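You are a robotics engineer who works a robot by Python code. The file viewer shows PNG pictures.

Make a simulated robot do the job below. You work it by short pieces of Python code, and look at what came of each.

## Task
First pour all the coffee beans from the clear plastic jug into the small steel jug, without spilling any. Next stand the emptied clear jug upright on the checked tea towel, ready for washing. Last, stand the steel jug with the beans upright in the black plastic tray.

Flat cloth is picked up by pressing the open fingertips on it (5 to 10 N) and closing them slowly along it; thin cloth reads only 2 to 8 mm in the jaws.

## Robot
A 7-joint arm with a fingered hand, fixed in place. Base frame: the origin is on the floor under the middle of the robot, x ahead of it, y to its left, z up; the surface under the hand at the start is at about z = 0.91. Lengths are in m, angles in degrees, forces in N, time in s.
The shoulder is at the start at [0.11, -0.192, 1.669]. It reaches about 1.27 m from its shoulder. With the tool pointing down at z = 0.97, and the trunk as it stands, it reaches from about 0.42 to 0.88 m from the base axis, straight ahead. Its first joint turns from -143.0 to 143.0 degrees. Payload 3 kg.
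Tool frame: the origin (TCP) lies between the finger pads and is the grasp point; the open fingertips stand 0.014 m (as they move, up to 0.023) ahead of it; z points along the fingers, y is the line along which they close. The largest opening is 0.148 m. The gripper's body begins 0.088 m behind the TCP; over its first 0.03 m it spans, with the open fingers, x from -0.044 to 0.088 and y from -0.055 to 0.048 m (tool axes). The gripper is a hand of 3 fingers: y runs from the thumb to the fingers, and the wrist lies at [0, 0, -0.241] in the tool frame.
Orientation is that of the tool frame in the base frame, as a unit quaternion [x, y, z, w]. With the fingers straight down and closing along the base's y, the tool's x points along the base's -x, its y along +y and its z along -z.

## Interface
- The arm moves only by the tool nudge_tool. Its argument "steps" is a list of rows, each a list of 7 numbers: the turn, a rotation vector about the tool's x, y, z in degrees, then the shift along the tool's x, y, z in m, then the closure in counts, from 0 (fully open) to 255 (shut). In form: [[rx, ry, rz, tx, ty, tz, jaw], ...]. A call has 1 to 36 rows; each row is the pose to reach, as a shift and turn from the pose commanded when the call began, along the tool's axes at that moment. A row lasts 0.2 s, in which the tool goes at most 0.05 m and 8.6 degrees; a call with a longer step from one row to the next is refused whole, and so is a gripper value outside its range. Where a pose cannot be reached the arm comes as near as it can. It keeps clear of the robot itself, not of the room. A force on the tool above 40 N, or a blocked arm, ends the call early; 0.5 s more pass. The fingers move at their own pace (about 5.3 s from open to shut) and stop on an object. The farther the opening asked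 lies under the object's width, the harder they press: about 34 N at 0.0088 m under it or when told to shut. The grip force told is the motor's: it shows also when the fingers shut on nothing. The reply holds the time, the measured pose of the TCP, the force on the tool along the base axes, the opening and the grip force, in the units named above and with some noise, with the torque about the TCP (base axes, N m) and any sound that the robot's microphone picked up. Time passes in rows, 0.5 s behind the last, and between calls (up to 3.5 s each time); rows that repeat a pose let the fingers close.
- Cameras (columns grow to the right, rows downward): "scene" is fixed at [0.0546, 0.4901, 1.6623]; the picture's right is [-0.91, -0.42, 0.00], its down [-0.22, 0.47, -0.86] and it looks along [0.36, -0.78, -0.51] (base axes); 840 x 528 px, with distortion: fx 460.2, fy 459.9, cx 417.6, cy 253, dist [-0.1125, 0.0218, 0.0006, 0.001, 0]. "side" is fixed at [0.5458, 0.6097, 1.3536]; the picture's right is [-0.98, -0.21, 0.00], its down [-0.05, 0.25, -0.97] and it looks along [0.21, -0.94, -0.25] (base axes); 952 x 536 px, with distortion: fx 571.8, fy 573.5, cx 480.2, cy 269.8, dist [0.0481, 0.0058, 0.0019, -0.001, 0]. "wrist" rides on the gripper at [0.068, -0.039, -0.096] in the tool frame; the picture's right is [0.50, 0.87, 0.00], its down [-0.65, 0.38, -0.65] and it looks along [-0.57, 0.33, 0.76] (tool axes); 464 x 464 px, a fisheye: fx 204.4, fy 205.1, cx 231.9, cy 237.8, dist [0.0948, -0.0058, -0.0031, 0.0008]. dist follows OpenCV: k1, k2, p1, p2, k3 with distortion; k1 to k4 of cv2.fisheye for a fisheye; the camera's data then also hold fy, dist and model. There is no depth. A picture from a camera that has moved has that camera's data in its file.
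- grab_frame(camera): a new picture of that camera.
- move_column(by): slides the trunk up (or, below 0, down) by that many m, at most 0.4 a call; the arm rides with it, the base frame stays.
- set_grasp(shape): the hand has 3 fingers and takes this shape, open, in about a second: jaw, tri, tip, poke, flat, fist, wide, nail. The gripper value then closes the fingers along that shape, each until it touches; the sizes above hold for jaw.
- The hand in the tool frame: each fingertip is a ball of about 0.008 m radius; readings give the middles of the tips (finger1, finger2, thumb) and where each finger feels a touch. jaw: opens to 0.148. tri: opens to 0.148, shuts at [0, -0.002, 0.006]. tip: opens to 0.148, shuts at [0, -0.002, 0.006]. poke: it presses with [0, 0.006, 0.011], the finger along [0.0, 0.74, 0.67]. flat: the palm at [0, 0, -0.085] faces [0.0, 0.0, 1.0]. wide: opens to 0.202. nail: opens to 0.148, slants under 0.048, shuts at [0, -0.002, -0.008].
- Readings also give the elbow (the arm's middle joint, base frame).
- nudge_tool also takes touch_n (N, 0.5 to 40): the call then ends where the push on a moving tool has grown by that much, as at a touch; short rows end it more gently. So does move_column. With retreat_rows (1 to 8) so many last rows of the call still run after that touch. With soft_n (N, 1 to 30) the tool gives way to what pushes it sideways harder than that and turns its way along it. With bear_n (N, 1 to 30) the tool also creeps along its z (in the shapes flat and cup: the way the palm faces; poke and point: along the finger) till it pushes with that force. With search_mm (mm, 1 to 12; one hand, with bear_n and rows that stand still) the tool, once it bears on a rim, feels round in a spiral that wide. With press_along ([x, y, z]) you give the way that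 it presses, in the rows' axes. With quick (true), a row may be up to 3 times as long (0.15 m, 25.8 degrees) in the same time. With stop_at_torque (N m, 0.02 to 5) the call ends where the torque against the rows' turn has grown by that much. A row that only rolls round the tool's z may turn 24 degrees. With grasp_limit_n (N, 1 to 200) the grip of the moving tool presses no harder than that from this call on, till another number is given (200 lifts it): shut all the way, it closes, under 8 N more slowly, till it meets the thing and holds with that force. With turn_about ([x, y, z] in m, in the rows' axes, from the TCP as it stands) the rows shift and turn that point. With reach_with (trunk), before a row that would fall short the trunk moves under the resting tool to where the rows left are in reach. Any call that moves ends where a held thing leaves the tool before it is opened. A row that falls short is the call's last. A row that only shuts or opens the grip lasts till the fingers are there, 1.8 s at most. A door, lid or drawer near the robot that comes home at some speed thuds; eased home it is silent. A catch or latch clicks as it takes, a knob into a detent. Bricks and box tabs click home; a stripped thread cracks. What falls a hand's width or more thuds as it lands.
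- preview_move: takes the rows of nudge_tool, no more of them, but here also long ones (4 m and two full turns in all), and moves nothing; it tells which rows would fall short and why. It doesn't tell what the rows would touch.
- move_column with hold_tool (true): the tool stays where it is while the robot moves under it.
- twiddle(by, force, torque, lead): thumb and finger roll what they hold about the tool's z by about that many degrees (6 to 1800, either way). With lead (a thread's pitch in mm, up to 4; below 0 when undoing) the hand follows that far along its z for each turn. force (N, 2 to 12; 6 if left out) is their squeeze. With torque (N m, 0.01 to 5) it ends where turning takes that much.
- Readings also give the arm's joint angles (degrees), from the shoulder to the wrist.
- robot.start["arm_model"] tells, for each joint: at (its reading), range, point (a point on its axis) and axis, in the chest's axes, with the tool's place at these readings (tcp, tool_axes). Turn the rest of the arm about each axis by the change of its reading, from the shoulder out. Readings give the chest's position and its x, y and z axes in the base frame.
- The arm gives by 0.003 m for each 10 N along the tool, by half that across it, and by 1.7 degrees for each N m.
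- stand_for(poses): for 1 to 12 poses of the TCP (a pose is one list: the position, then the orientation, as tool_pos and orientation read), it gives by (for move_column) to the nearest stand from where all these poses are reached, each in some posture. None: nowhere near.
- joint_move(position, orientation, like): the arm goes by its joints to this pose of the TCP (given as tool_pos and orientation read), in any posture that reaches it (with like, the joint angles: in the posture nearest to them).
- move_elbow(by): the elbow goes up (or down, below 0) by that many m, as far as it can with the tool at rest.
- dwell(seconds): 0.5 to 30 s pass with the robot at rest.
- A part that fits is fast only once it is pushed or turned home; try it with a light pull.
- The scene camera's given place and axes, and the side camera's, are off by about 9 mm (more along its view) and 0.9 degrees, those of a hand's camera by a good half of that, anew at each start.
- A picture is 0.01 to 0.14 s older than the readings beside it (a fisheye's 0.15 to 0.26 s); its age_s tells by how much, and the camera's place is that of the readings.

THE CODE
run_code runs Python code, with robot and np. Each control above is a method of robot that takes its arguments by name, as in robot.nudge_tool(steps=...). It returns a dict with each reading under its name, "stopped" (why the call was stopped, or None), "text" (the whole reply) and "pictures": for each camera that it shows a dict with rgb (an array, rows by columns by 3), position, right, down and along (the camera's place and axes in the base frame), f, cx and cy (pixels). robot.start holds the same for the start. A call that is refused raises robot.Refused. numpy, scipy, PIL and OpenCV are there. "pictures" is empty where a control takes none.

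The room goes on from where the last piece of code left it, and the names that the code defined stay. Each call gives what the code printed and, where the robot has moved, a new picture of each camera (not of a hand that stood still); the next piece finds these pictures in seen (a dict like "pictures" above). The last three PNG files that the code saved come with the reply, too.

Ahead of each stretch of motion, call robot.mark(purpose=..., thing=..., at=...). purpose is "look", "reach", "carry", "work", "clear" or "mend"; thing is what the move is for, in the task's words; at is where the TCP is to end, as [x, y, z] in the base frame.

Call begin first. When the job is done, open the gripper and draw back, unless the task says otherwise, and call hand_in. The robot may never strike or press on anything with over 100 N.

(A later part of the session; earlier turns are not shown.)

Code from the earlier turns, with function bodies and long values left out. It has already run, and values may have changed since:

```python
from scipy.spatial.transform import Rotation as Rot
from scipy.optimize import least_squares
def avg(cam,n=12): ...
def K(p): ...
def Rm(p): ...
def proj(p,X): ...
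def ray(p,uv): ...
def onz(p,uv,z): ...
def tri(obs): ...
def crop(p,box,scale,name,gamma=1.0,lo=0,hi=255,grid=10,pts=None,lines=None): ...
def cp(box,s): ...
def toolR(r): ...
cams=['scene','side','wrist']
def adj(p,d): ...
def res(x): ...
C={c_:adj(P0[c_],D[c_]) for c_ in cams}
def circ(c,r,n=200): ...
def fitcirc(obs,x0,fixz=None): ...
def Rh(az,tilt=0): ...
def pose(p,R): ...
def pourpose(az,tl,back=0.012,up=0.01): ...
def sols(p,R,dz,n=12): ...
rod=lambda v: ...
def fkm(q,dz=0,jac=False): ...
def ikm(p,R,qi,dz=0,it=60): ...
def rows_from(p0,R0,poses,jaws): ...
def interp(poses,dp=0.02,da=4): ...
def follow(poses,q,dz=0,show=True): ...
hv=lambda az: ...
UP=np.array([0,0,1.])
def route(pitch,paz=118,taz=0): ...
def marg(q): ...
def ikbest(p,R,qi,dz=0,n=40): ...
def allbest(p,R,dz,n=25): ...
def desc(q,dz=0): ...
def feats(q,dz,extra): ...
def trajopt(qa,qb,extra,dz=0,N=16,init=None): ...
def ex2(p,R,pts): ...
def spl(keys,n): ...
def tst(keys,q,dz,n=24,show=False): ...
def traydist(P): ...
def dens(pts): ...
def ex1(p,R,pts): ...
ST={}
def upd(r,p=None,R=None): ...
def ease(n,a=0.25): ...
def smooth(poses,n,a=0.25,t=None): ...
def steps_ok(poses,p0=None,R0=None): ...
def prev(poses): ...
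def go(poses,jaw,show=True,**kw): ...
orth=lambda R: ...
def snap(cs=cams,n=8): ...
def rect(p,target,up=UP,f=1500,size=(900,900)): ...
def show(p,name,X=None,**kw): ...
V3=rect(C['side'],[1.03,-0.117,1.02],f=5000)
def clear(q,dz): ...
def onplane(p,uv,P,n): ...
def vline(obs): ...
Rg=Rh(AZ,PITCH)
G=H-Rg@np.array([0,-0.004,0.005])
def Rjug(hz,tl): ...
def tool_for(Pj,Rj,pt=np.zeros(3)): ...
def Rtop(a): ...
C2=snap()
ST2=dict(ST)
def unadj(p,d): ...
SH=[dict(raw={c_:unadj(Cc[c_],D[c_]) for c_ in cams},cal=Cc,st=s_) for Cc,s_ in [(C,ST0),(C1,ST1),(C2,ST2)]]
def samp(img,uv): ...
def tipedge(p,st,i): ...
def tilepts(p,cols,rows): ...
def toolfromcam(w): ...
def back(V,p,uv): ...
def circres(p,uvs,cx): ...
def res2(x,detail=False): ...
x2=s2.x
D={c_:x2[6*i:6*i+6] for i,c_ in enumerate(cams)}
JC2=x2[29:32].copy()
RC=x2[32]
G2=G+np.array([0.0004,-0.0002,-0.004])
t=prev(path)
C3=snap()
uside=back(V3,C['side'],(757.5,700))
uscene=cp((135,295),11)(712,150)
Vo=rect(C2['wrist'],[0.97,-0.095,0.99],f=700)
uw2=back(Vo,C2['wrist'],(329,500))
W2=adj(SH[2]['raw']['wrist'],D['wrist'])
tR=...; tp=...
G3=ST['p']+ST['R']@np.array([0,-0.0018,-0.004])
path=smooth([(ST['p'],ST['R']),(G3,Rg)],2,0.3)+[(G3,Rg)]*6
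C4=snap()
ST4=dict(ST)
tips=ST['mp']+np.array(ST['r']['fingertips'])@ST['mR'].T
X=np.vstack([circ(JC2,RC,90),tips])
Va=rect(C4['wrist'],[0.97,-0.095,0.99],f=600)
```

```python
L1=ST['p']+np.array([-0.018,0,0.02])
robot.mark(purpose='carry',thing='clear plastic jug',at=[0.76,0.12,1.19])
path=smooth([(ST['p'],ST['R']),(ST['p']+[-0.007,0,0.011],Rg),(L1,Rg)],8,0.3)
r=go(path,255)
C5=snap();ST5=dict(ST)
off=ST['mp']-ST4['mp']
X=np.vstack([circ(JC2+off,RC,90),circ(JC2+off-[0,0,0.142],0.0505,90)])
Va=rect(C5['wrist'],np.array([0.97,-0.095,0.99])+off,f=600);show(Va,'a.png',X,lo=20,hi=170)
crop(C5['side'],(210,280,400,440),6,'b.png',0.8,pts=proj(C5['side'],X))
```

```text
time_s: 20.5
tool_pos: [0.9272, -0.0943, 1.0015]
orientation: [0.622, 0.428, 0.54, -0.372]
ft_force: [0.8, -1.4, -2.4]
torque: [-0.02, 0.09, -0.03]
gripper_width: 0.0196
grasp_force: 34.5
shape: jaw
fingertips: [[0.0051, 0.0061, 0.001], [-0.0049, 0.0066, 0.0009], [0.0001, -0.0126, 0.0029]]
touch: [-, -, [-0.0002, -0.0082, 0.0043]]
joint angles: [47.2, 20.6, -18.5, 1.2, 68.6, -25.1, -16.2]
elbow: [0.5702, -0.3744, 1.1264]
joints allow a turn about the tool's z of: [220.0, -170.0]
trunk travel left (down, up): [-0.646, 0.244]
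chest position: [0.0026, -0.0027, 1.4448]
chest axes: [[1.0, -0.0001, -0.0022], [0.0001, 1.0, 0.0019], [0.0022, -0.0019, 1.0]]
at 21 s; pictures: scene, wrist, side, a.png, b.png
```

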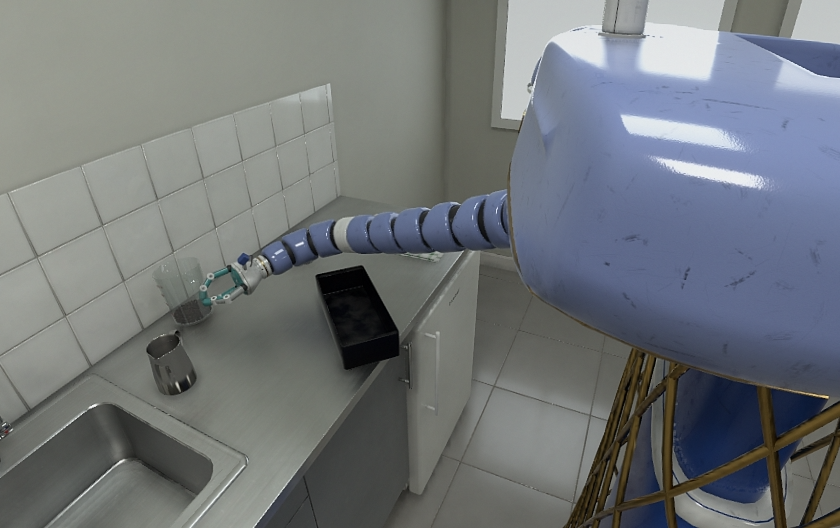

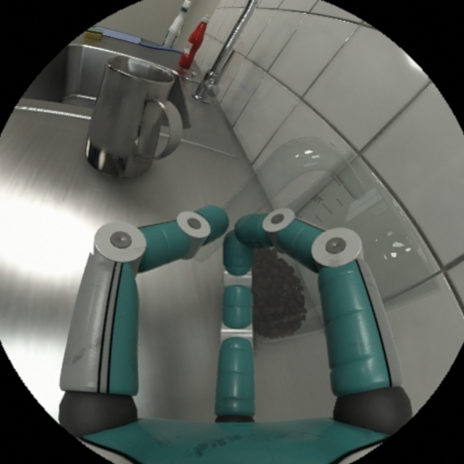

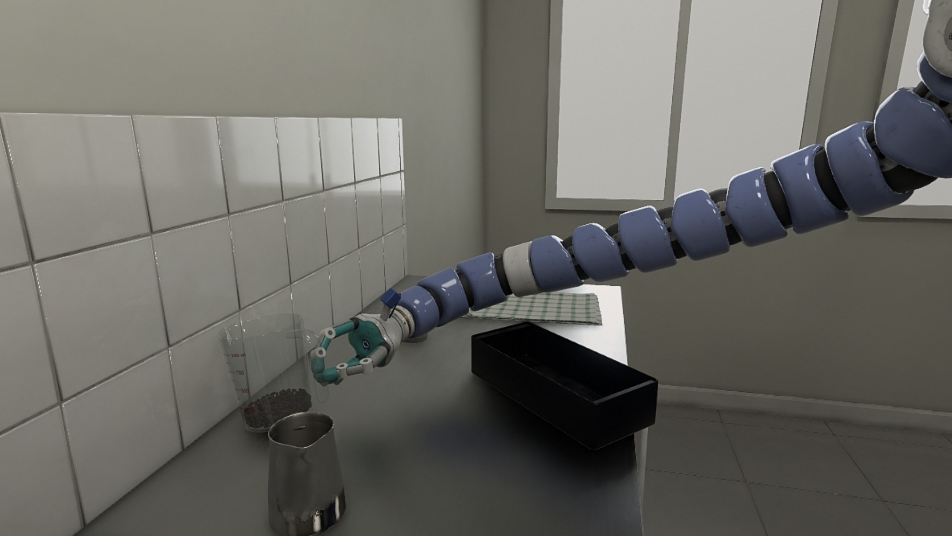

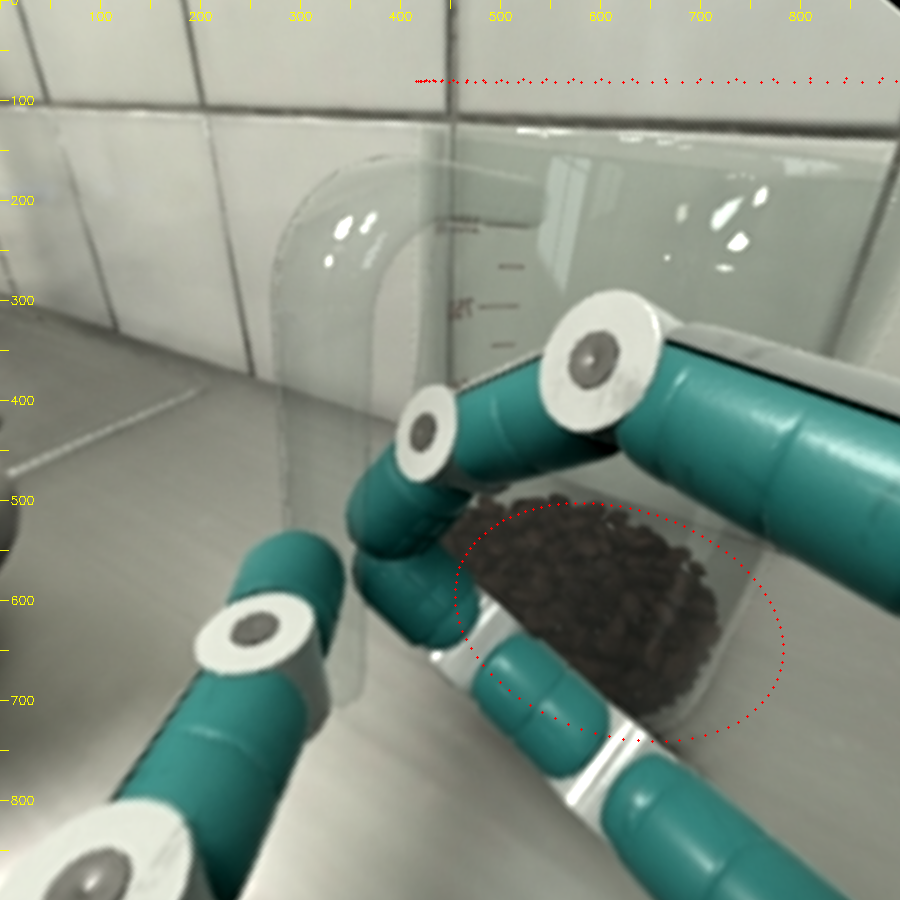

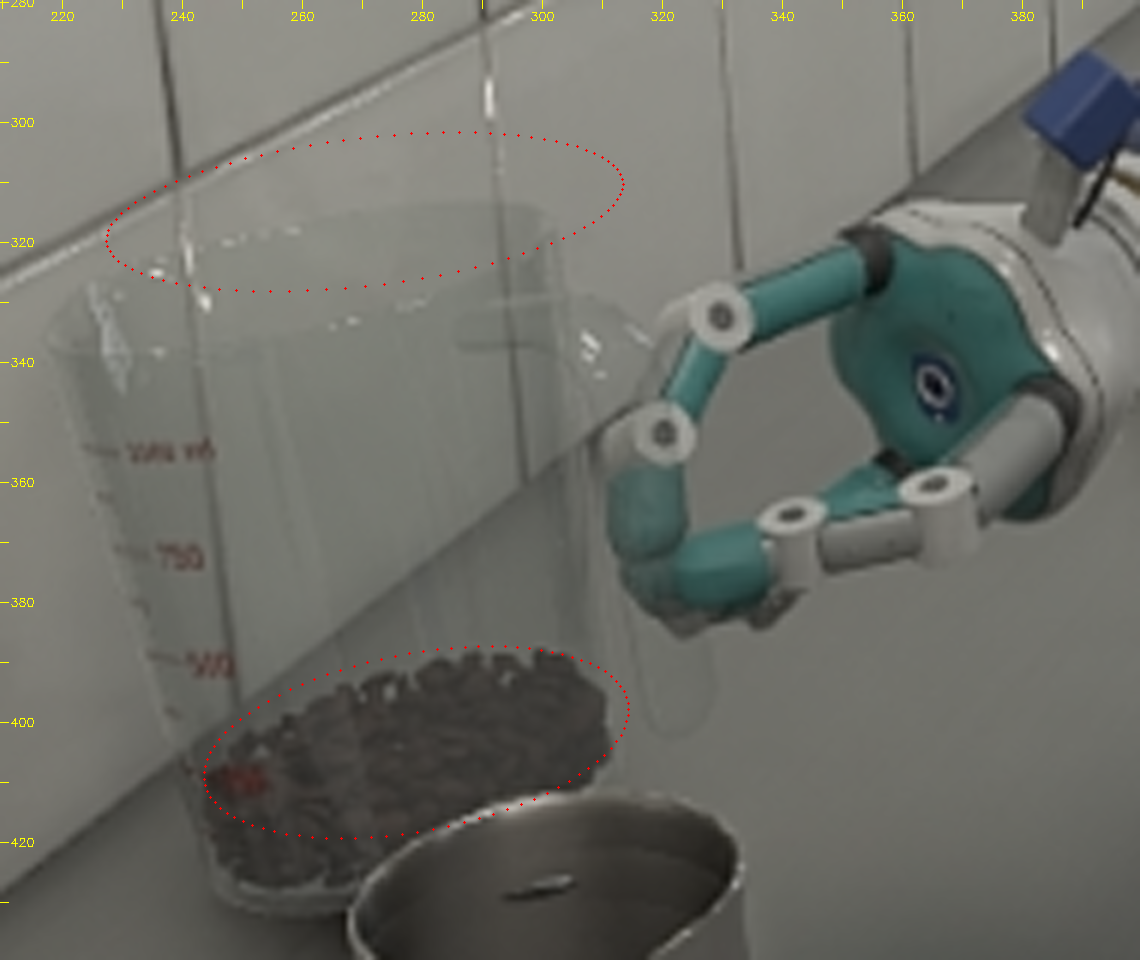

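```python
L2=ST['p']+np.array([-0.03,0,0.042])
path=smooth([(ST['p'],ST['R']),(L2,Rg)],12,0.3)+[(L2,Rg)]*3
r=go(path,255)
C6=snap();ST6=dict(ST)
off=ST['mp']-ST4['mp']
Va=rect(C6['wrist'],np.array([1.0,-0.105,0.99])+off,f=550);show(Va,'a.png',None,lo=20,hi=170)
crop(C6['side'],(210,270,400,440),6,'b.png',1,40,170)
crop(C6['scene'],(140,240,260,340),9,'c.png',1,40,180)
```

```text
time_s: 23.6
tool_pos: [0.895, -0.093, 1.0449]
orientation: [0.623, 0.427, 0.54, -0.371]
ft_force: [0.0, -0.5, -1.5]
mean force: [0.05, 0.21, -2.05]
torque: [-0.03, 0.09, -0.02]
gripper_width: 0.0182
grasp_force: 33.5
shape: jaw
fingertips: [[0.0011, 0.0072, 0.0006], [-0.0079, 0.0025, 0.0021], [0.0001, -0.0126, 0.0029]]
touch: [-, -, [-0.0021, -0.0088, 0.0041]]
joint angles: [65.3, 21.5, -29.3, -1.3, 65.1, -23.2, -15.9]
elbow: [0.5442, -0.3931, 1.1703]
joints allow a turn about the tool's z of: [220.0, -180.0]
trunk travel left (down, up): [-0.646, 0.244]
chest position: [0.0024, -0.0028, 1.4453]
chest axes: [[1.0, -0.0001, -0.002], [0.0001, 1.0, 0.002], [0.002, -0.002, 1.0]]
at 24 s; pictures: scene, wrist, side, a.png, b.png, c.png
```

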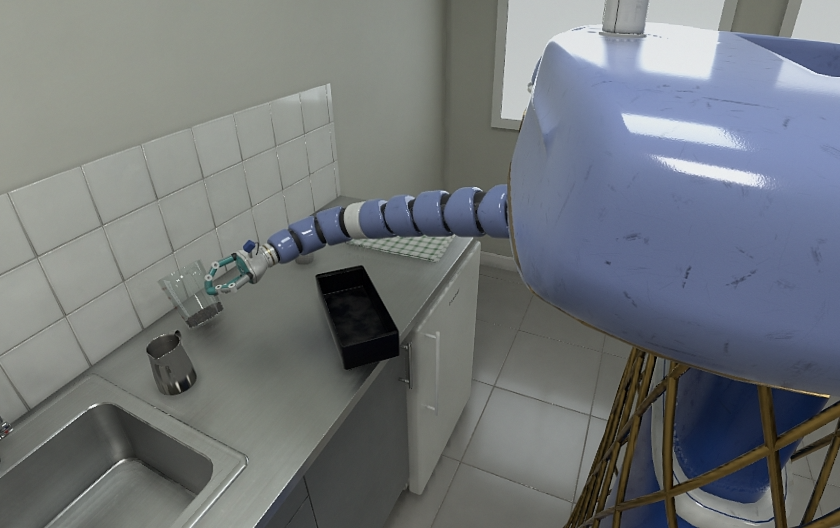

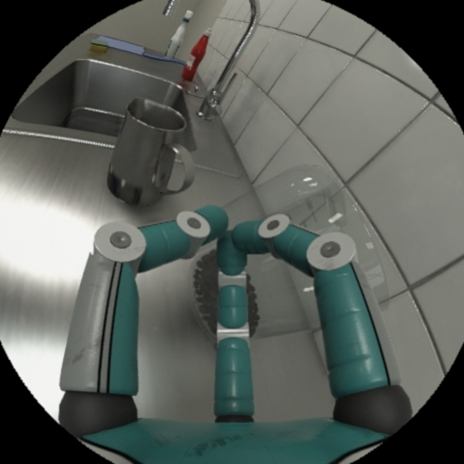

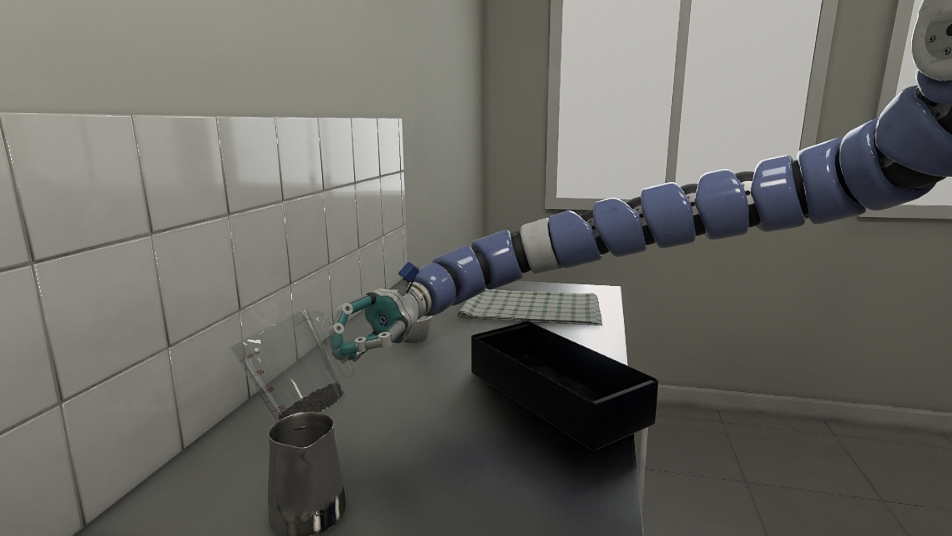

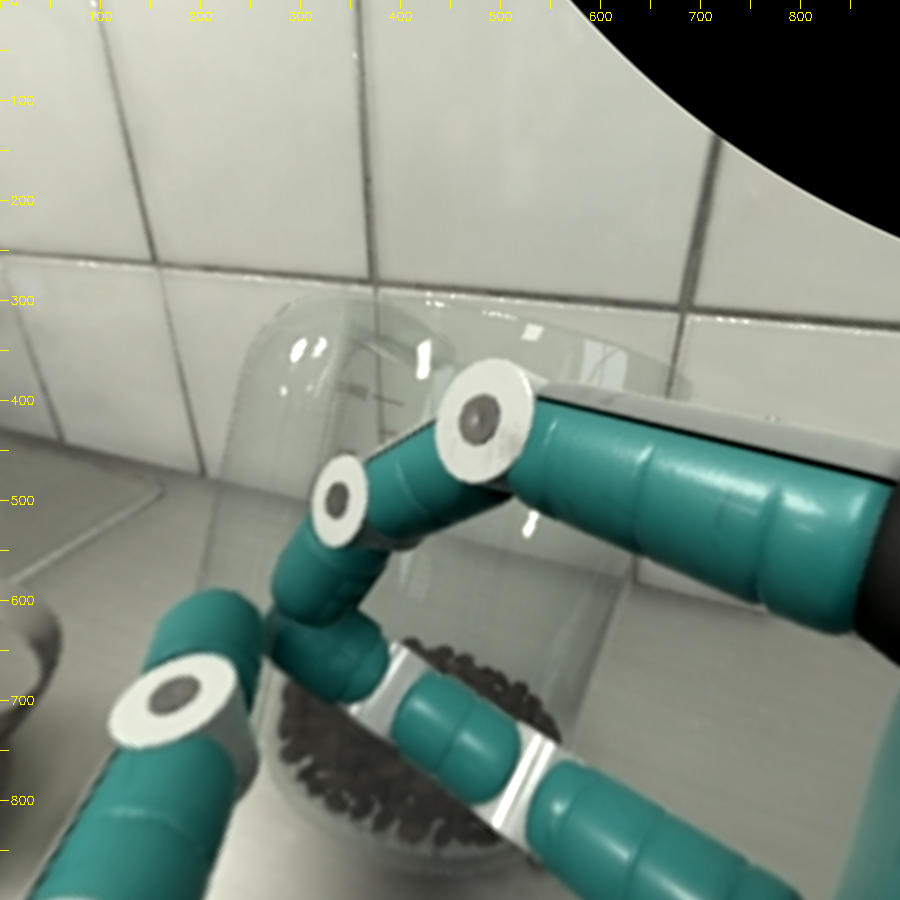

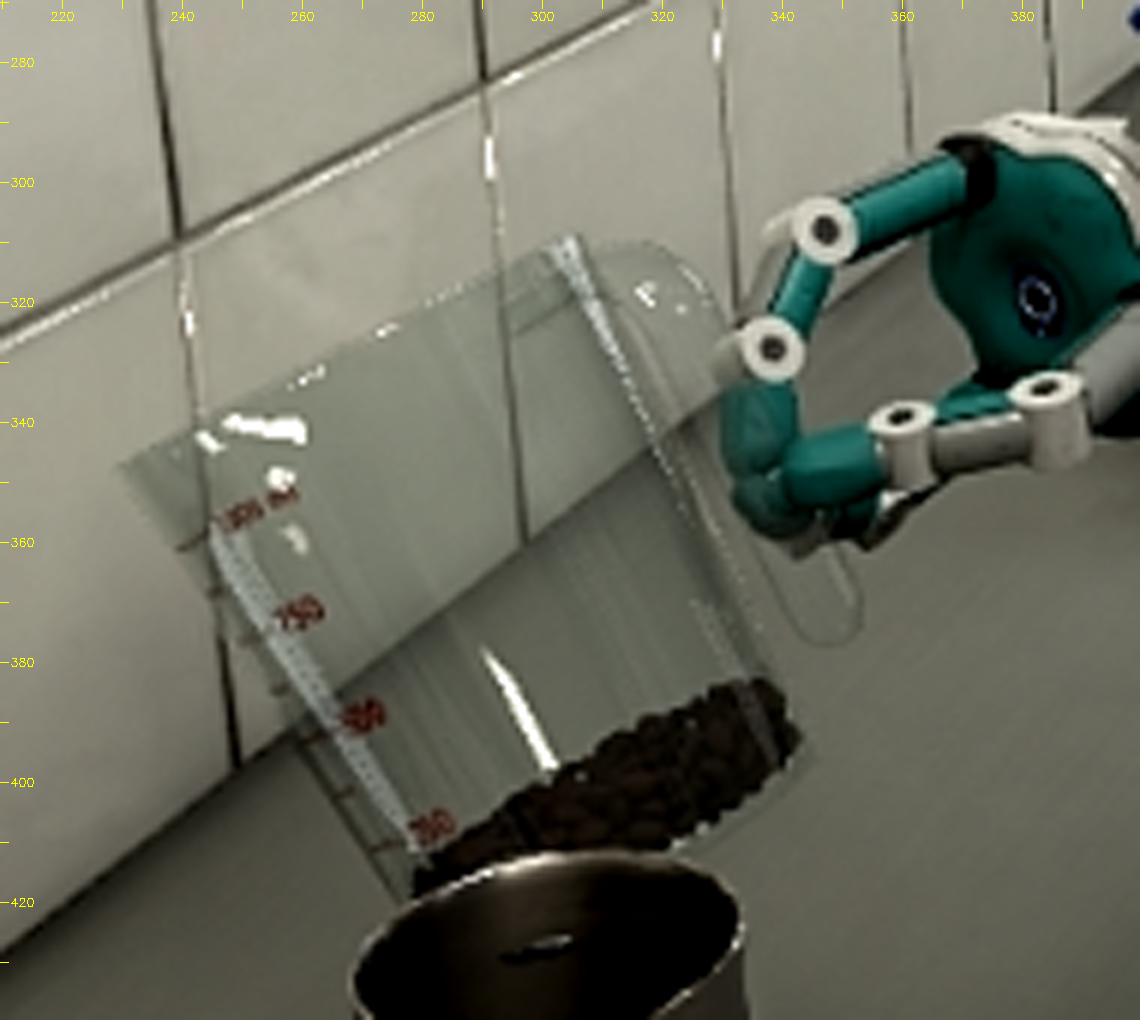

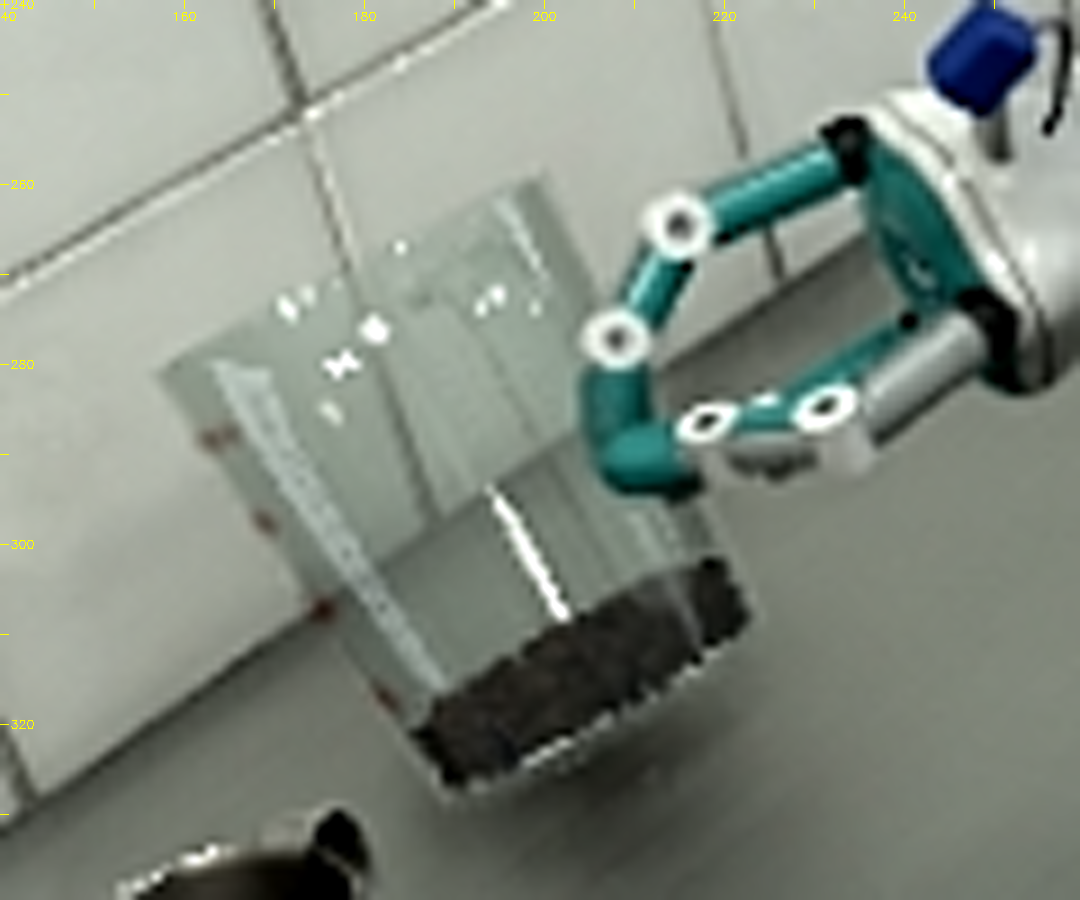

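```python
HJ=0.1415;RB=0.0505;ZC=0.9135
def jugpts(P,Rj,n=120):
    return P+circ([0,0,0],RC,n)@Rj.T,P+circ([0,0,-HJ+0.001],RB,n)@Rj.T
def curveres(q,uvs):
    r=[];n=len(q)
    for uv in uvs:
        i=np.linalg.norm(q-uv,axis=1).argmin();t=q[(i+1)%n]-q[i-1];t/=np.linalg.norm(t);e=uv-q[i];r.append(e[0]*t[1]-e[1]*t[0])
    return r
def silres(p,uvs,P,Rj):
    r=[]
    for uv in uvs:
        o=(p['position']-P)@Rj;d=ray(p,uv)@Rj;t=-(o[:2]@d[:2])/(d[:2]@d[:2]);Q=o+t*d
        r.append((np.linalg.norm(Q[:2])-(RC+(RC-RB)*Q[2]/HJ))/0.0008)
    return r
a=cp((210,270),6);b=cp((140,240),9)
def rj(x): return Rjug(x[3],x[4])@rod([np.radians(x[5]),0,0])
def rs(x):
    P=x[:3];Rj=rj(x);r=[]
    r+=silres(C6['side'],[a(120,472),a(200,600),a(300,750),a(390,885),a(590,255),a(800,720)],P,Rj)
    r+=silres(C6['scene'],[b(160,382),b(300,590),b(430,775),b(540,180),b(590,280),b(740,575)],P,Rj)
    for p,uvs,u in [(C6['side'],[a(115,467),a(575,232)],0),(C6['scene'],[b(155,374),b(535,172)],0),(C6['scene'],[b(447,803),b(760,624)],-HJ+.001)]:
        for uv in uvs:
            o=(p['position']-P)@Rj;d=ray(p,uv)@Rj;t=-(o[:2]@d[:2])/(d[:2]@d[:2]);r.append(((o+t*d)[2]-u)/0.001)
    tipc=ST['mp']+ST['mR']@np.array([-0.002,-0.004,0.002])
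    r+=list((((tipc-P)@Rj)-[-0.0934,0,-0.072])/[0.002,0.002,0.006])
    return r
s=least_squares(rs,[1.0,-0.13,1.06,-19,30,0],x_scale=[.01]*3+[5]*3);print(s.x,np.round(s.fun,1))
Pj6,Rj6=s.x[:3],rj(s.x);bp=jugpts(Pj6,Rj6)[1];E=bp[bp[:,2].argmin()];print('edge',E,(ST['mp']-Pj6)@Rj6)
hz=s.x[3];print('centre if pivoted',E-RB*hv(hz),'tcp',E-(RB+0.0894)*hv(hz))
for pitch in [8,12,15]:
    for sl in [0,0.02,0.04,0.06]:
        p=E-(RB+0.0894-sl)*hv(hz);p[2]=0.982
        q,e=ikm(p,Rh(69,pitch),ST['q'],ST['dz']);print(pitch,sl,np.round(p,3),np.round(q),clear(q,ST['dz']),round(e,3))
```

```text
[ 1.0088 -0.1046  1.0598 -7.6548 28.3192 -0.9027] [-1.2 -0.6 -1.3 -2.1 -1.3 -2.8 -3.  -1.9 -1.9 -2.8 -2.8 -2.7  0.7  0.6 -0.2  0.4 -1.6 -1.8 -1.1 -0.   0.2]
edge [ 0.9867 -0.1012  0.9122] [-0.0935 -0.0026 -0.0674]
centre if pivoted [ 0.9367 -0.0944  0.9122] tcp [ 0.8481 -0.0825  0.9122]
8 0 [ 0.848 -0.083  0.982] [ 73.  19. -31.  -3.  60. -23. -24.] (-0.004, 0.055) 0.0
8 0.02 [ 0.868 -0.085  0.982] [ 66.  19. -28.  -2.  61. -23. -22.] (-0.002, 0.055) 0.0
8 0.04 [ 0.888 -0.088  0.982] [ 59.  19. -24.  -0.  63. -24. -20.] (0.004, 0.055) 0.0
8 0.06 [ 0.908 -0.091  0.982] [ 50.  19. -20.   1.  66. -25. -17.] (0.013, 0.055) 0.0
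12 0 [ 0.848 -0.083  0.982] [ 74.  21. -33.  -4.  60. -21. -22.] (0.013, 0.068) 0.0
12 0.02 [ 0.868 -0.085  0.982] [ 68.  21. -30.  -3.  61. -22. -21.] (0.016, 0.068) 0.0
12 0.04 [ 0.888 -0.088  0.982] [ 61.  21. -26.  -2.  62. -23. -19.] (0.022, 0.068) 0.0
12 0.06 [ 0.908 -0.091  0.982] [ 54.  21. -22.  -0.  64. -24. -17.] (0.029, 0.068) 0.0
15 0 [ 0.848 -0.083  0.982] [ 74.  22. -34.  -4.  60. -21. -21.] (0.025, 0.077) 0.0
15 0.02 [ 0.868 -0.085  0.982] [ 68.  22. -31.  -4.  61. -21. -20.] (0.029, 0.077) 0.0
15 0.04 [ 0.888 -0.088  0.982] [ 62.  22. -28.  -3.  62. -22. -19.] (0.034, 0.077) 0.0
15 0.06 [ 0.908 -0.091  0.982] [ 55.  22. -24.  -1.  63. -23. -17.] (0.042, 0.077) 0.0
at 24 s; pictures: none, as the robot has not moved
```

```python
rel=(ST['p']-E)@Rjug(hz,28.3);keys=[]
for s_ in np.linspace(0,1,9):
    ph=28.3*(1-s_);sl=0.022*np.clip((s_-0.4)/0.6,0,1)**1.5
    p=E+sl*hv(hz)+Rjug(hz,ph)@(rel-[0,0,0.003*s_])
    keys.append((p,Rh(69,8+5*s_)))
print(rel,keys[-1][0])
path=smooth(keys,16,0.3);path+=[path[-1]]*3
q=ST['q']
for p,R in path[1::3]:
    q,e=ikm(p,R,q,ST['dz']);print(np.round(p,3),np.round(q),round(e,3),clear(q,ST['dz']))
t=prev(path);print(t,steps_ok(path))
robot.mark(purpose='mend',thing='clear plastic jug',at=[float(v) for v in path[-1][0]])
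if 'every row' in t: r=go(path,255)
C7=snap();ST7=dict(ST)
Va=rect(C7['wrist'],ST['mp']+[0.06,0,0.01],f=550);show(Va,'a.png',None,lo=20,hi=170)
crop(C7['side'],(240,290,430,450),6,'b.png',1,20,160)
crop(C7['scene'],(150,250,270,350),9,'c.png',1,40,180)
```

```text
[-0.1437 -0.0041  0.0727] [ 0.8656 -0.0891  0.9818]
[ 0.893 -0.093  1.042] [ 65.  21. -29.  -1.  65. -23. -16.] 0.0 (0.062, 0.116)
[ 0.88  -0.091  1.032] [ 68.  21. -31.  -2.  64. -23. -18.] 0.0 (0.054, 0.109)
[ 0.867 -0.089  1.016] [ 71.  21. -32.  -3.  63. -22. -19.] 0.0 (0.042, 0.097)
[ 0.863 -0.089  0.999] [ 71.  21. -32.  -3.  62. -22. -20.] 0.0 (0.03, 0.084)
[ 0.865 -0.089  0.985] [ 69.  21. -31.  -3.  61. -22. -21.] 0.0 (0.021, 0.073)
[ 0.866 -0.089  0.982] [ 69.  21. -30.  -3.  61. -22. -21.] 0.0 (0.019, 0.07)
every row is in reach (np.float64(0.007391593460109062), np.float64(0.4460966542750972))
time_s: 27.7
tool_pos: [0.8653, -0.0905, 0.9816]
orientation: [0.644, 0.444, 0.514, -0.353]
ft_force: [-0.5, -0.2, 2.1]
mean force: [-0.59, -0.47, 1.26]
torque: [0.06, -0.2, -0.01]
gripper_width: 0.0186
grasp_force: 34.2
shape: jaw
fingertips: [[0.0037, 0.0054, -0.0001], [-0.0049, 0.0067, 0.0015], [0.0001, -0.0126, 0.0029]]
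touch: [-, -, [0.0005, -0.0083, 0.0043]]
joint angles: [69.4, 21.1, -30.9, -3.1, 60.6, -21.8, -20.6]
elbow: [0.528, -0.3928, 1.1534]
joints allow a turn about the tool's z of: [230.0, -180.0]
trunk travel left (down, up): [-0.646, 0.244]
chest position: [0.0032, -0.0028, 1.4442]
chest axes: [[1.0, 0.0, -0.0017], [0.0, 1.0, 0.0021], [0.0017, -0.0021, 1.0]]
at 28 s; pictures: scene, wrist, side, a.png, b.png, c.png
```

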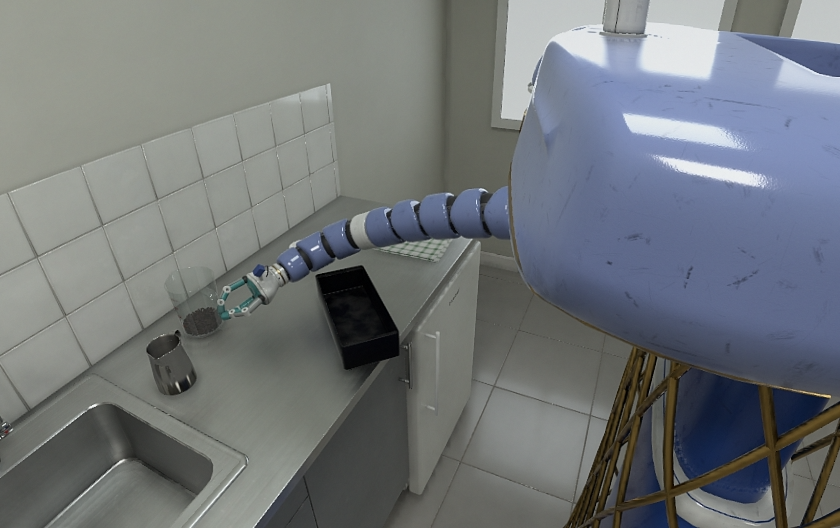

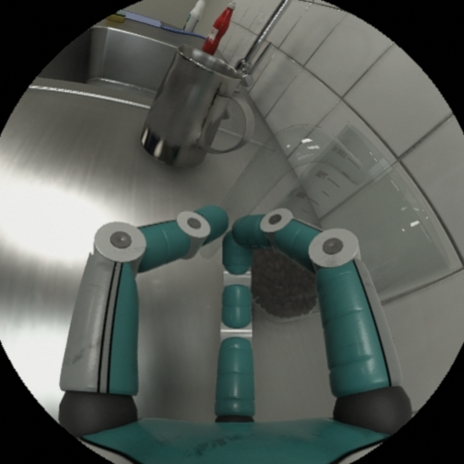

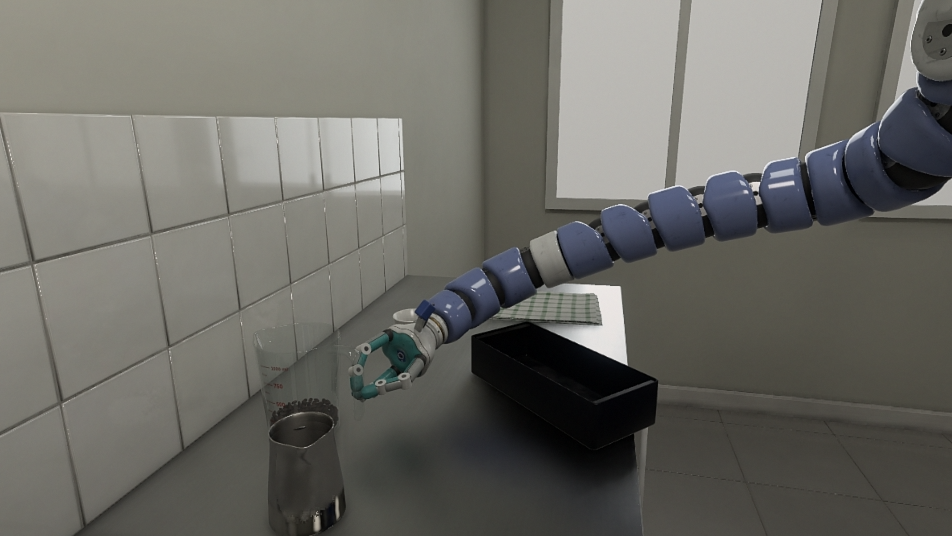

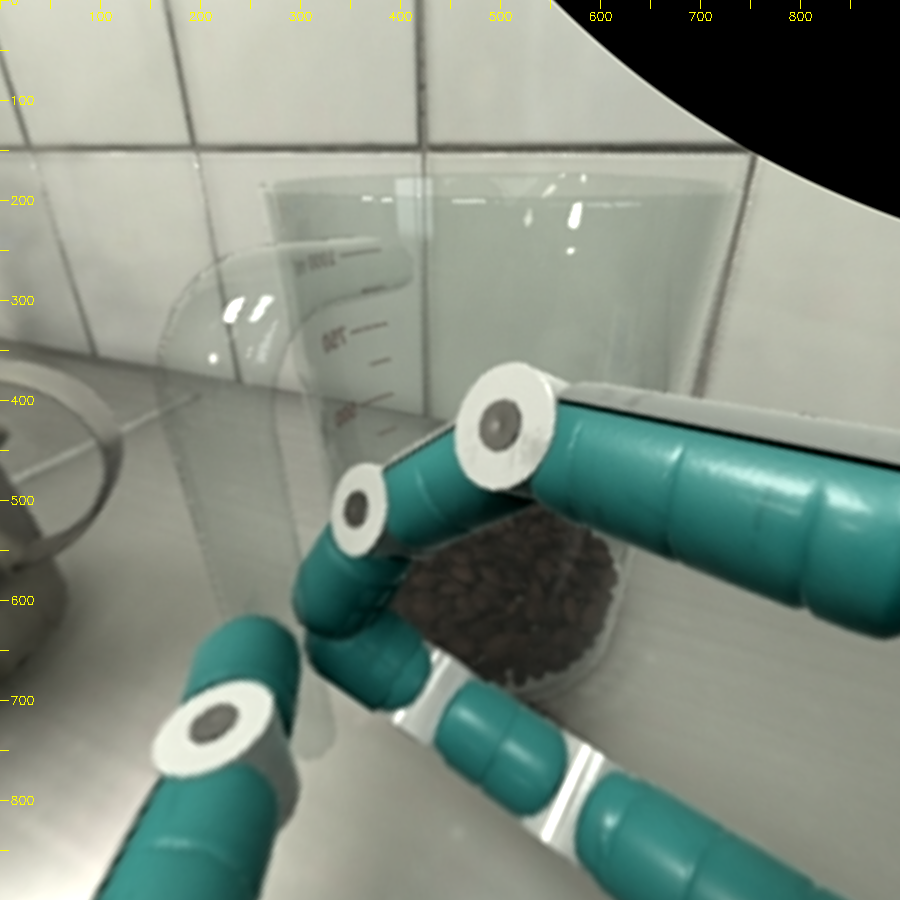

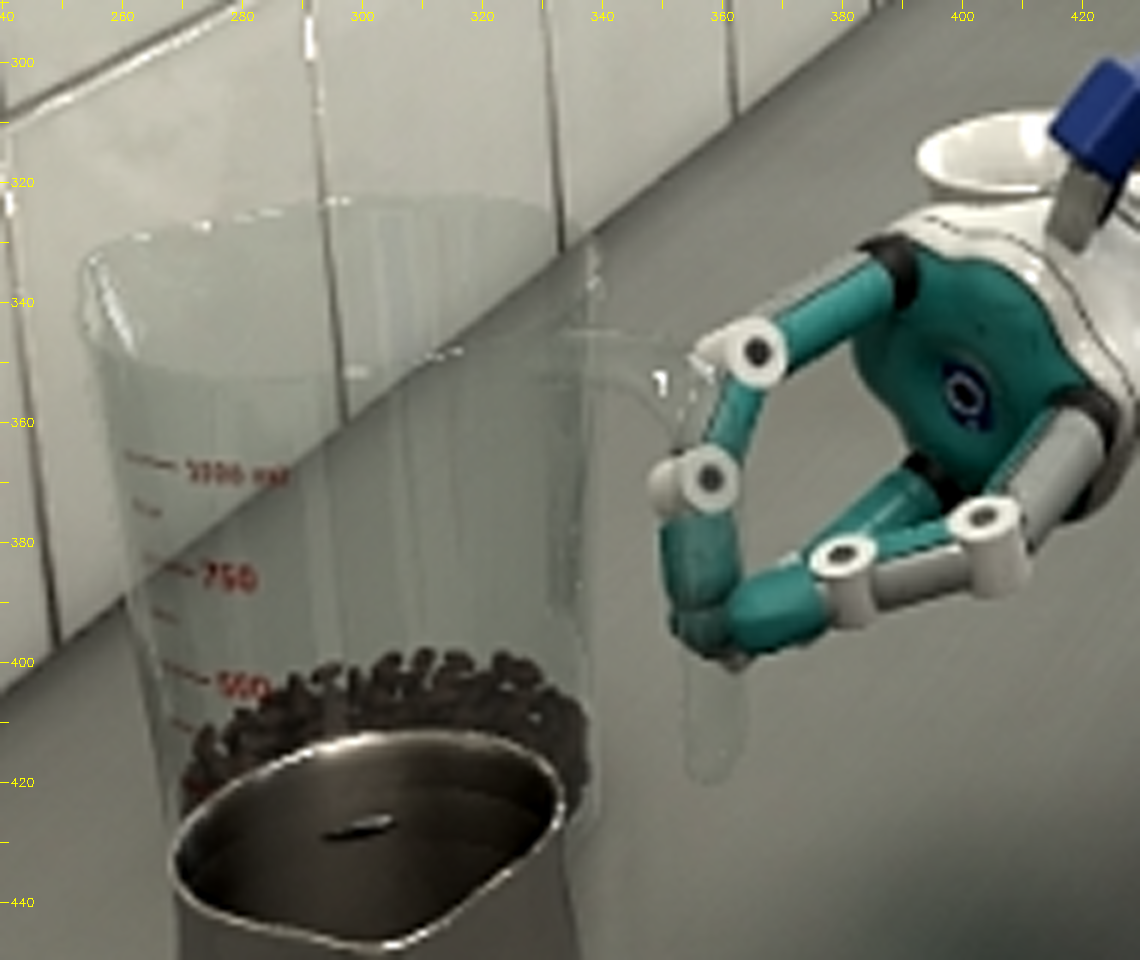

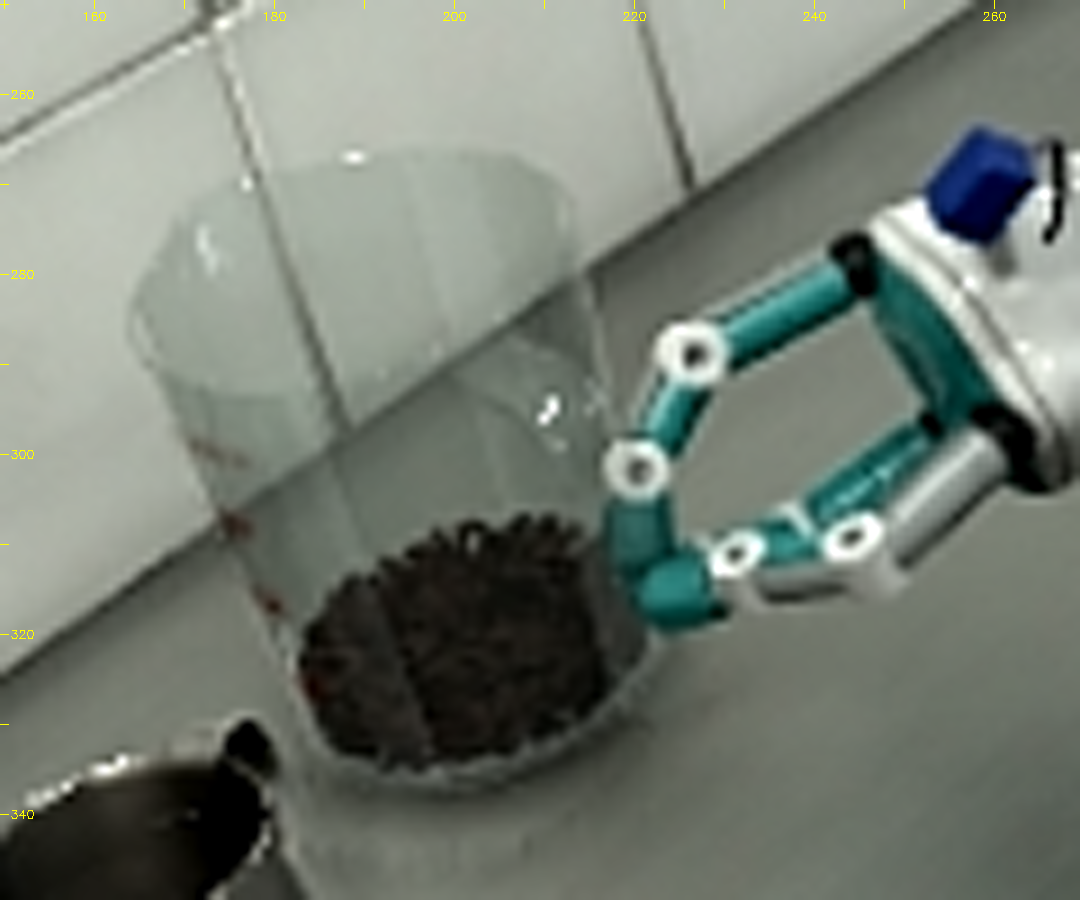

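```python
a=cp((240,290),6);b=cp((150,250),9)
f7=fitcirc([(C7['side'],[a(*q) for q in [(80,310),(110,350),(200,376),(280,378),(355,372),(440,354),(595,265),(560,218),(480,200),(340,201),(270,211)]]),
(C7['scene'],[b(*q) for q in [(127,325),(165,378),(240,398),(330,388),(430,352),(520,312),(578,230),(520,162),(440,148),(355,157)]]),
(Va,[(262,187),(368,199),(387,199),(470,201),(600,204),(430,178),(330,180)])],[0.96,-0.1,1.055,0.059]);print(f7)
hh,e=vline([(C7['side'],a(714,720)),(Va,(222,430)),(C7['scene'],b(545,480))]);print(hh,e)
J7=f7[0][:3];dv=J7[:2]-hh;hz7=np.degrees(np.arctan2(dv[1],dv[0]));print(hz7,np.linalg.norm(dv))
# rim outline near the spout, in the jug frame
for nm,p,uvs in [('scene',C7['scene'],[b(*q) for q in [(140,285),(165,250),(185,215),(215,193),(250,182),(300,167)]]),('side',C7['side'],[a(*q) for q in [(80,285),(86,260),(105,245),(142,236),(205,226)]])]:
    for uv in uvs:
        v=(onz(p,uv,J7[2])-J7)@Rjug(hz7,0);print(nm,np.round(v[:2],4),round(np.hypot(*v[:2]),4),round(np.degrees(np.arctan2(v[1],v[0]))))
a=cp((205,280),5)
er=ST2['mR']@np.array([np.cos(np.pi/6),0.5,0]);ez=ST2['mR'][:,2]
Xs=np.array([onplane(C7['side'],a(*u),ST2['mp'],np.cross(er,ez)) for u in [(800,204),(654,214),(598,297),(581,370)]])-ST2['mp'];print(np.c_[Xs@er,Xs@ez])
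```

```text
(array([ 0.9563, -0.091 ,  1.0542,  0.0586]), array([-0.1,  1.1,  0.7,  0.8,  0.8,  1.2,  1.7, -0. , -0.2, -0.5, -0.6,  0. , -0.1, -0.4,  0.1,  0.8, -0.2, -0.3, -0.1, -0.4, -0.4, -0.8,  0.4,
        1.1,  1.1, -2.2,  1.9,  0.9]))
[ 0.8661 -0.0721] [ 0.0044  0.0022 -0.0041]
-11.892173559488201 0.0921863746384966
scene [0.0409 0.041 ] 0.0579 45
scene [0.0519 0.0281] 0.059 28
scene [0.0644 0.0157] 0.0662 14
scene [0.0682 0.0046] 0.0684 4
scene [ 0.0654 -0.0046] 0.0655 -4
scene [ 0.0609 -0.0175] 0.0634 -16
side [0.0577 0.0247] 0.0628 23
side [0.0688 0.0117] 0.0698 10
side [0.0722 0.0023] 0.0722 2
side [ 0.0685 -0.0059] 0.0688 -5
side [ 0.0595 -0.0173] 0.0619 -16
[[ 0.0353 -0.0969]
 [ 0.056  -0.0463]
 [ 0.0425 -0.0143]
 [ 0.0264  0.0031]]
at 28 s; pictures: none, as the robot has not moved
```

```python
def r_of(j): return (0.148*(1-j/255)+0.016)/2
def fingers(p,R,r):
    rr=[0.008,0.026,0.057,0.082];it=lambda v:np.interp(r,rr,v)
    ch=np.array([[0.036,-0.093],[it([0.05,0.057,0.067,0.067]),it([-0.041,-0.044,-0.049,-0.049])],[it([0.026,0.041,0.064,0.078]),it([-0.009,-0.012,-0.015,-0.016])],[r,0.006]])
    ch=np.vstack([np.linspace(a_,b_,8) for a_,b_ in zip(ch[:-1],ch[1:])])
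    return [p+np.c_[ch[:,0]*np.cos(t),ch[:,0]*np.sin(t),ch[:,1]]@R.T for t in np.radians([30,150,-90])]
def jugdist(X,P,Rj):
    Q=(X-P)@Rj;u=np.clip(Q[:,2],-HJ,0);rw=0.058+(0.058-0.0495)*u/HJ
    wall_=np.hypot(np.hypot(Q[:,0],Q[:,1])-rw,Q[:,2]-u).min()
    box=lambda c,h:np.linalg.norm(np.maximum(np.abs(Q-c)-h,0),axis=1).min()
    return round(float(wall_-0.0085),4),round(float(min(box([-0.0934,0,-0.065],[0.004,0.011,0.052]),box([-0.075,0,-0.012],[0.02,0.011,0.005]))-0.0085),4)
hz7=-9.5;Rj7=Rjug(hz7,0)
A=70;BETA=8;Ru=Rh(A,BETA);Rb=Ru@rod([0,0,np.radians(-30)])
J7r=J7+[0,-0.003,-0.002]   # in the robot's readings
GB=J7r-0.083*UP+Ru@[0.036,0,0.003];print(GB)
preB=GB-0.055*hv(A)+0.008*UP
p0,R0=ST['p'],ST['R'];rv=Rot.from_matrix(R0.T@Rb).as_rotvec()
keys=[(p0,R0),(p0+R0@[0.003,0.001,-0.025],R0@rod(rv*0.03)),(p0+R0@[0.012,0.015,-0.052],R0@rod(rv*0.25)),(p0+R0@[0.022,0.05,-0.066],R0@rod(rv*0.65)),(preB-0.018*hv(A)+Ru@[0.001,-0.006,0],R0@rod(rv*0.93)),(preB,Rb)]
path=[(p0,R0)]*7+smooth(keys,22,0.2)
jaws=list(np.linspace(245,186,7))+list(np.maximum(186-9.5*np.maximum(np.arange(22)-3,0),12))
q=ST['q']
for k,((p,R),j) in enumerate(list(zip(path,jaws))+[((GB-0.03*hv(A)+0.004*UP,Rb),8),((GB,Rb),8),((GB,Rb),41)]):
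    if k<6 or (k%2 and k<28):continue
    q,e=ikm(p,R,q,ST['dz']);F=fingers(p,R,r_of(j))
    print(k,np.round(p,3),round(j),[jugdist(f,J7r,Rj7) for f in F],round(np.vstack(F)[:,2].min(),3),np.round(q),round(e,3),clear(q,ST['dz']))
print(steps_ok(path),prev(path+[(GB,Rb)]))
```

```text
[ 0.9591 -0.0865  1.0044]
6 [ 0.866 -0.089  0.982] 186 [(0.0078, 0.0066), (0.0167, 0.0045), (0.0544, 0.0107)] 0.943 [ 69.  21. -31.  -3.  61. -22. -20.] 0.0 (0.019, 0.07)
8 [ 0.864 -0.092  0.983] 186 [(0.0093, 0.0058), (0.0179, 0.0045), (0.0551, 0.0114)] 0.944 [ 69.  21. -31.  -3.  61. -22. -21.] 0.0 (0.019, 0.071)
10 [ 0.861 -0.1    0.986] 186 [(0.0137, 0.0041), (0.0217, 0.0083), (0.0573, 0.0134)] 0.947 [ 71.  21. -31.  -3.  61. -22. -21.] 0.0 (0.019, 0.074)
12 [ 0.858 -0.114  0.991] 167 [(0.0158, 0.0123), (0.0256, 0.0226), (0.0651, 0.0224)] 0.952 [ 72.  21. -31.  -3.  61. -22. -21.] 0.0 (0.022, 0.079)
14 [ 0.859 -0.129  0.999] 148 [(0.017, 0.0214), (0.0277, 0.0407), (0.0702, 0.0319)] 0.96 [ 73.  21. -31.  -3.  60. -23. -23.] 0.0 (0.026, 0.086)
16 [ 0.867 -0.146  1.009] 129 [(0.0168, 0.0357), (0.0274, 0.0633), (0.0697, 0.0401)] 0.97 [ 71.  21. -29.  -1.  58. -25. -26.] 0.0 (0.035, 0.092)
18 [ 0.883 -0.16   1.017] 110 [(0.0168, 0.0491), (0.0258, 0.0866), (0.0621, 0.0459)] 0.98 [ 64.  20. -25.   2.  58. -27. -29.] 0.0 (0.048, 0.096)
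20 [ 0.905 -0.162  1.018] 91 [(0.0136, 0.0543), (0.021, 0.0984), (0.046, 0.0439)] 0.983 [ 52.  20. -18.   4.  64. -28. -33.] 0.0 (0.062, 0.094)
22 [ 0.926 -0.154  1.014] 72 [(0.0135, 0.0547), (0.017, 0.1108), (0.0272, 0.0363)] 0.981 [ 41.  21. -12.   2.  72. -28. -42.] 0.0 (0.069, 0.088)
24 [ 0.937 -0.146  1.012] 53 [(0.0205, 0.0557), (0.0162, 0.1189), (0.0175, 0.0294)] 0.978 [ 36.  22.  -9.   1.  76. -28. -46.] 0.0 (0.072, 0.086)
26 [ 0.94  -0.14   1.012] 34 [(0.0254, 0.0572), (0.0168, 0.1234), (0.0169, 0.0228)] 0.975 [ 34.  22.  -9.   1.  76. -28. -47.] 0.0 (0.072, 0.086)
28 [ 0.94  -0.138  1.012] 15 [(0.0279, 0.0599), (0.02, 0.1284), (0.02, 0.0184)] 0.973 [ 34.  22.  -9.   1.  76. -28. -47.] 0.0 (0.071, 0.086)
29 [ 0.949 -0.115  1.008] 8 [(0.0193, 0.058), (0.0109, 0.1209), (0.0109, 0.0089)] 0.968 [ 30.  23.  -7.   0.  78. -27. -49.] 0.0 (0.066, 0.082)
30 [ 0.959 -0.087  1.004] 8 [(0.0023, 0.0535), (0.006, 0.1034), (0.006, 0.0132)] 0.964 [ 24.  23.  -5.  -1.  81. -27. -52.] 0.0 (0.059, 0.078)
31 [ 0.959 -0.087  1.004] 41 [(0.0023, 0.0528), (-0.0005, 0.1034), (-0.0005, 0.0172)] 0.969 [ 24.  23.  -5.  -1.  81. -27. -52.] 0.0 (0.059, 0.078)
(np.float64(0.011892225110241156), np.float64(3.6221758314091224)) every row is in reach
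at 28 s; pictures: scene, wrist, side
```

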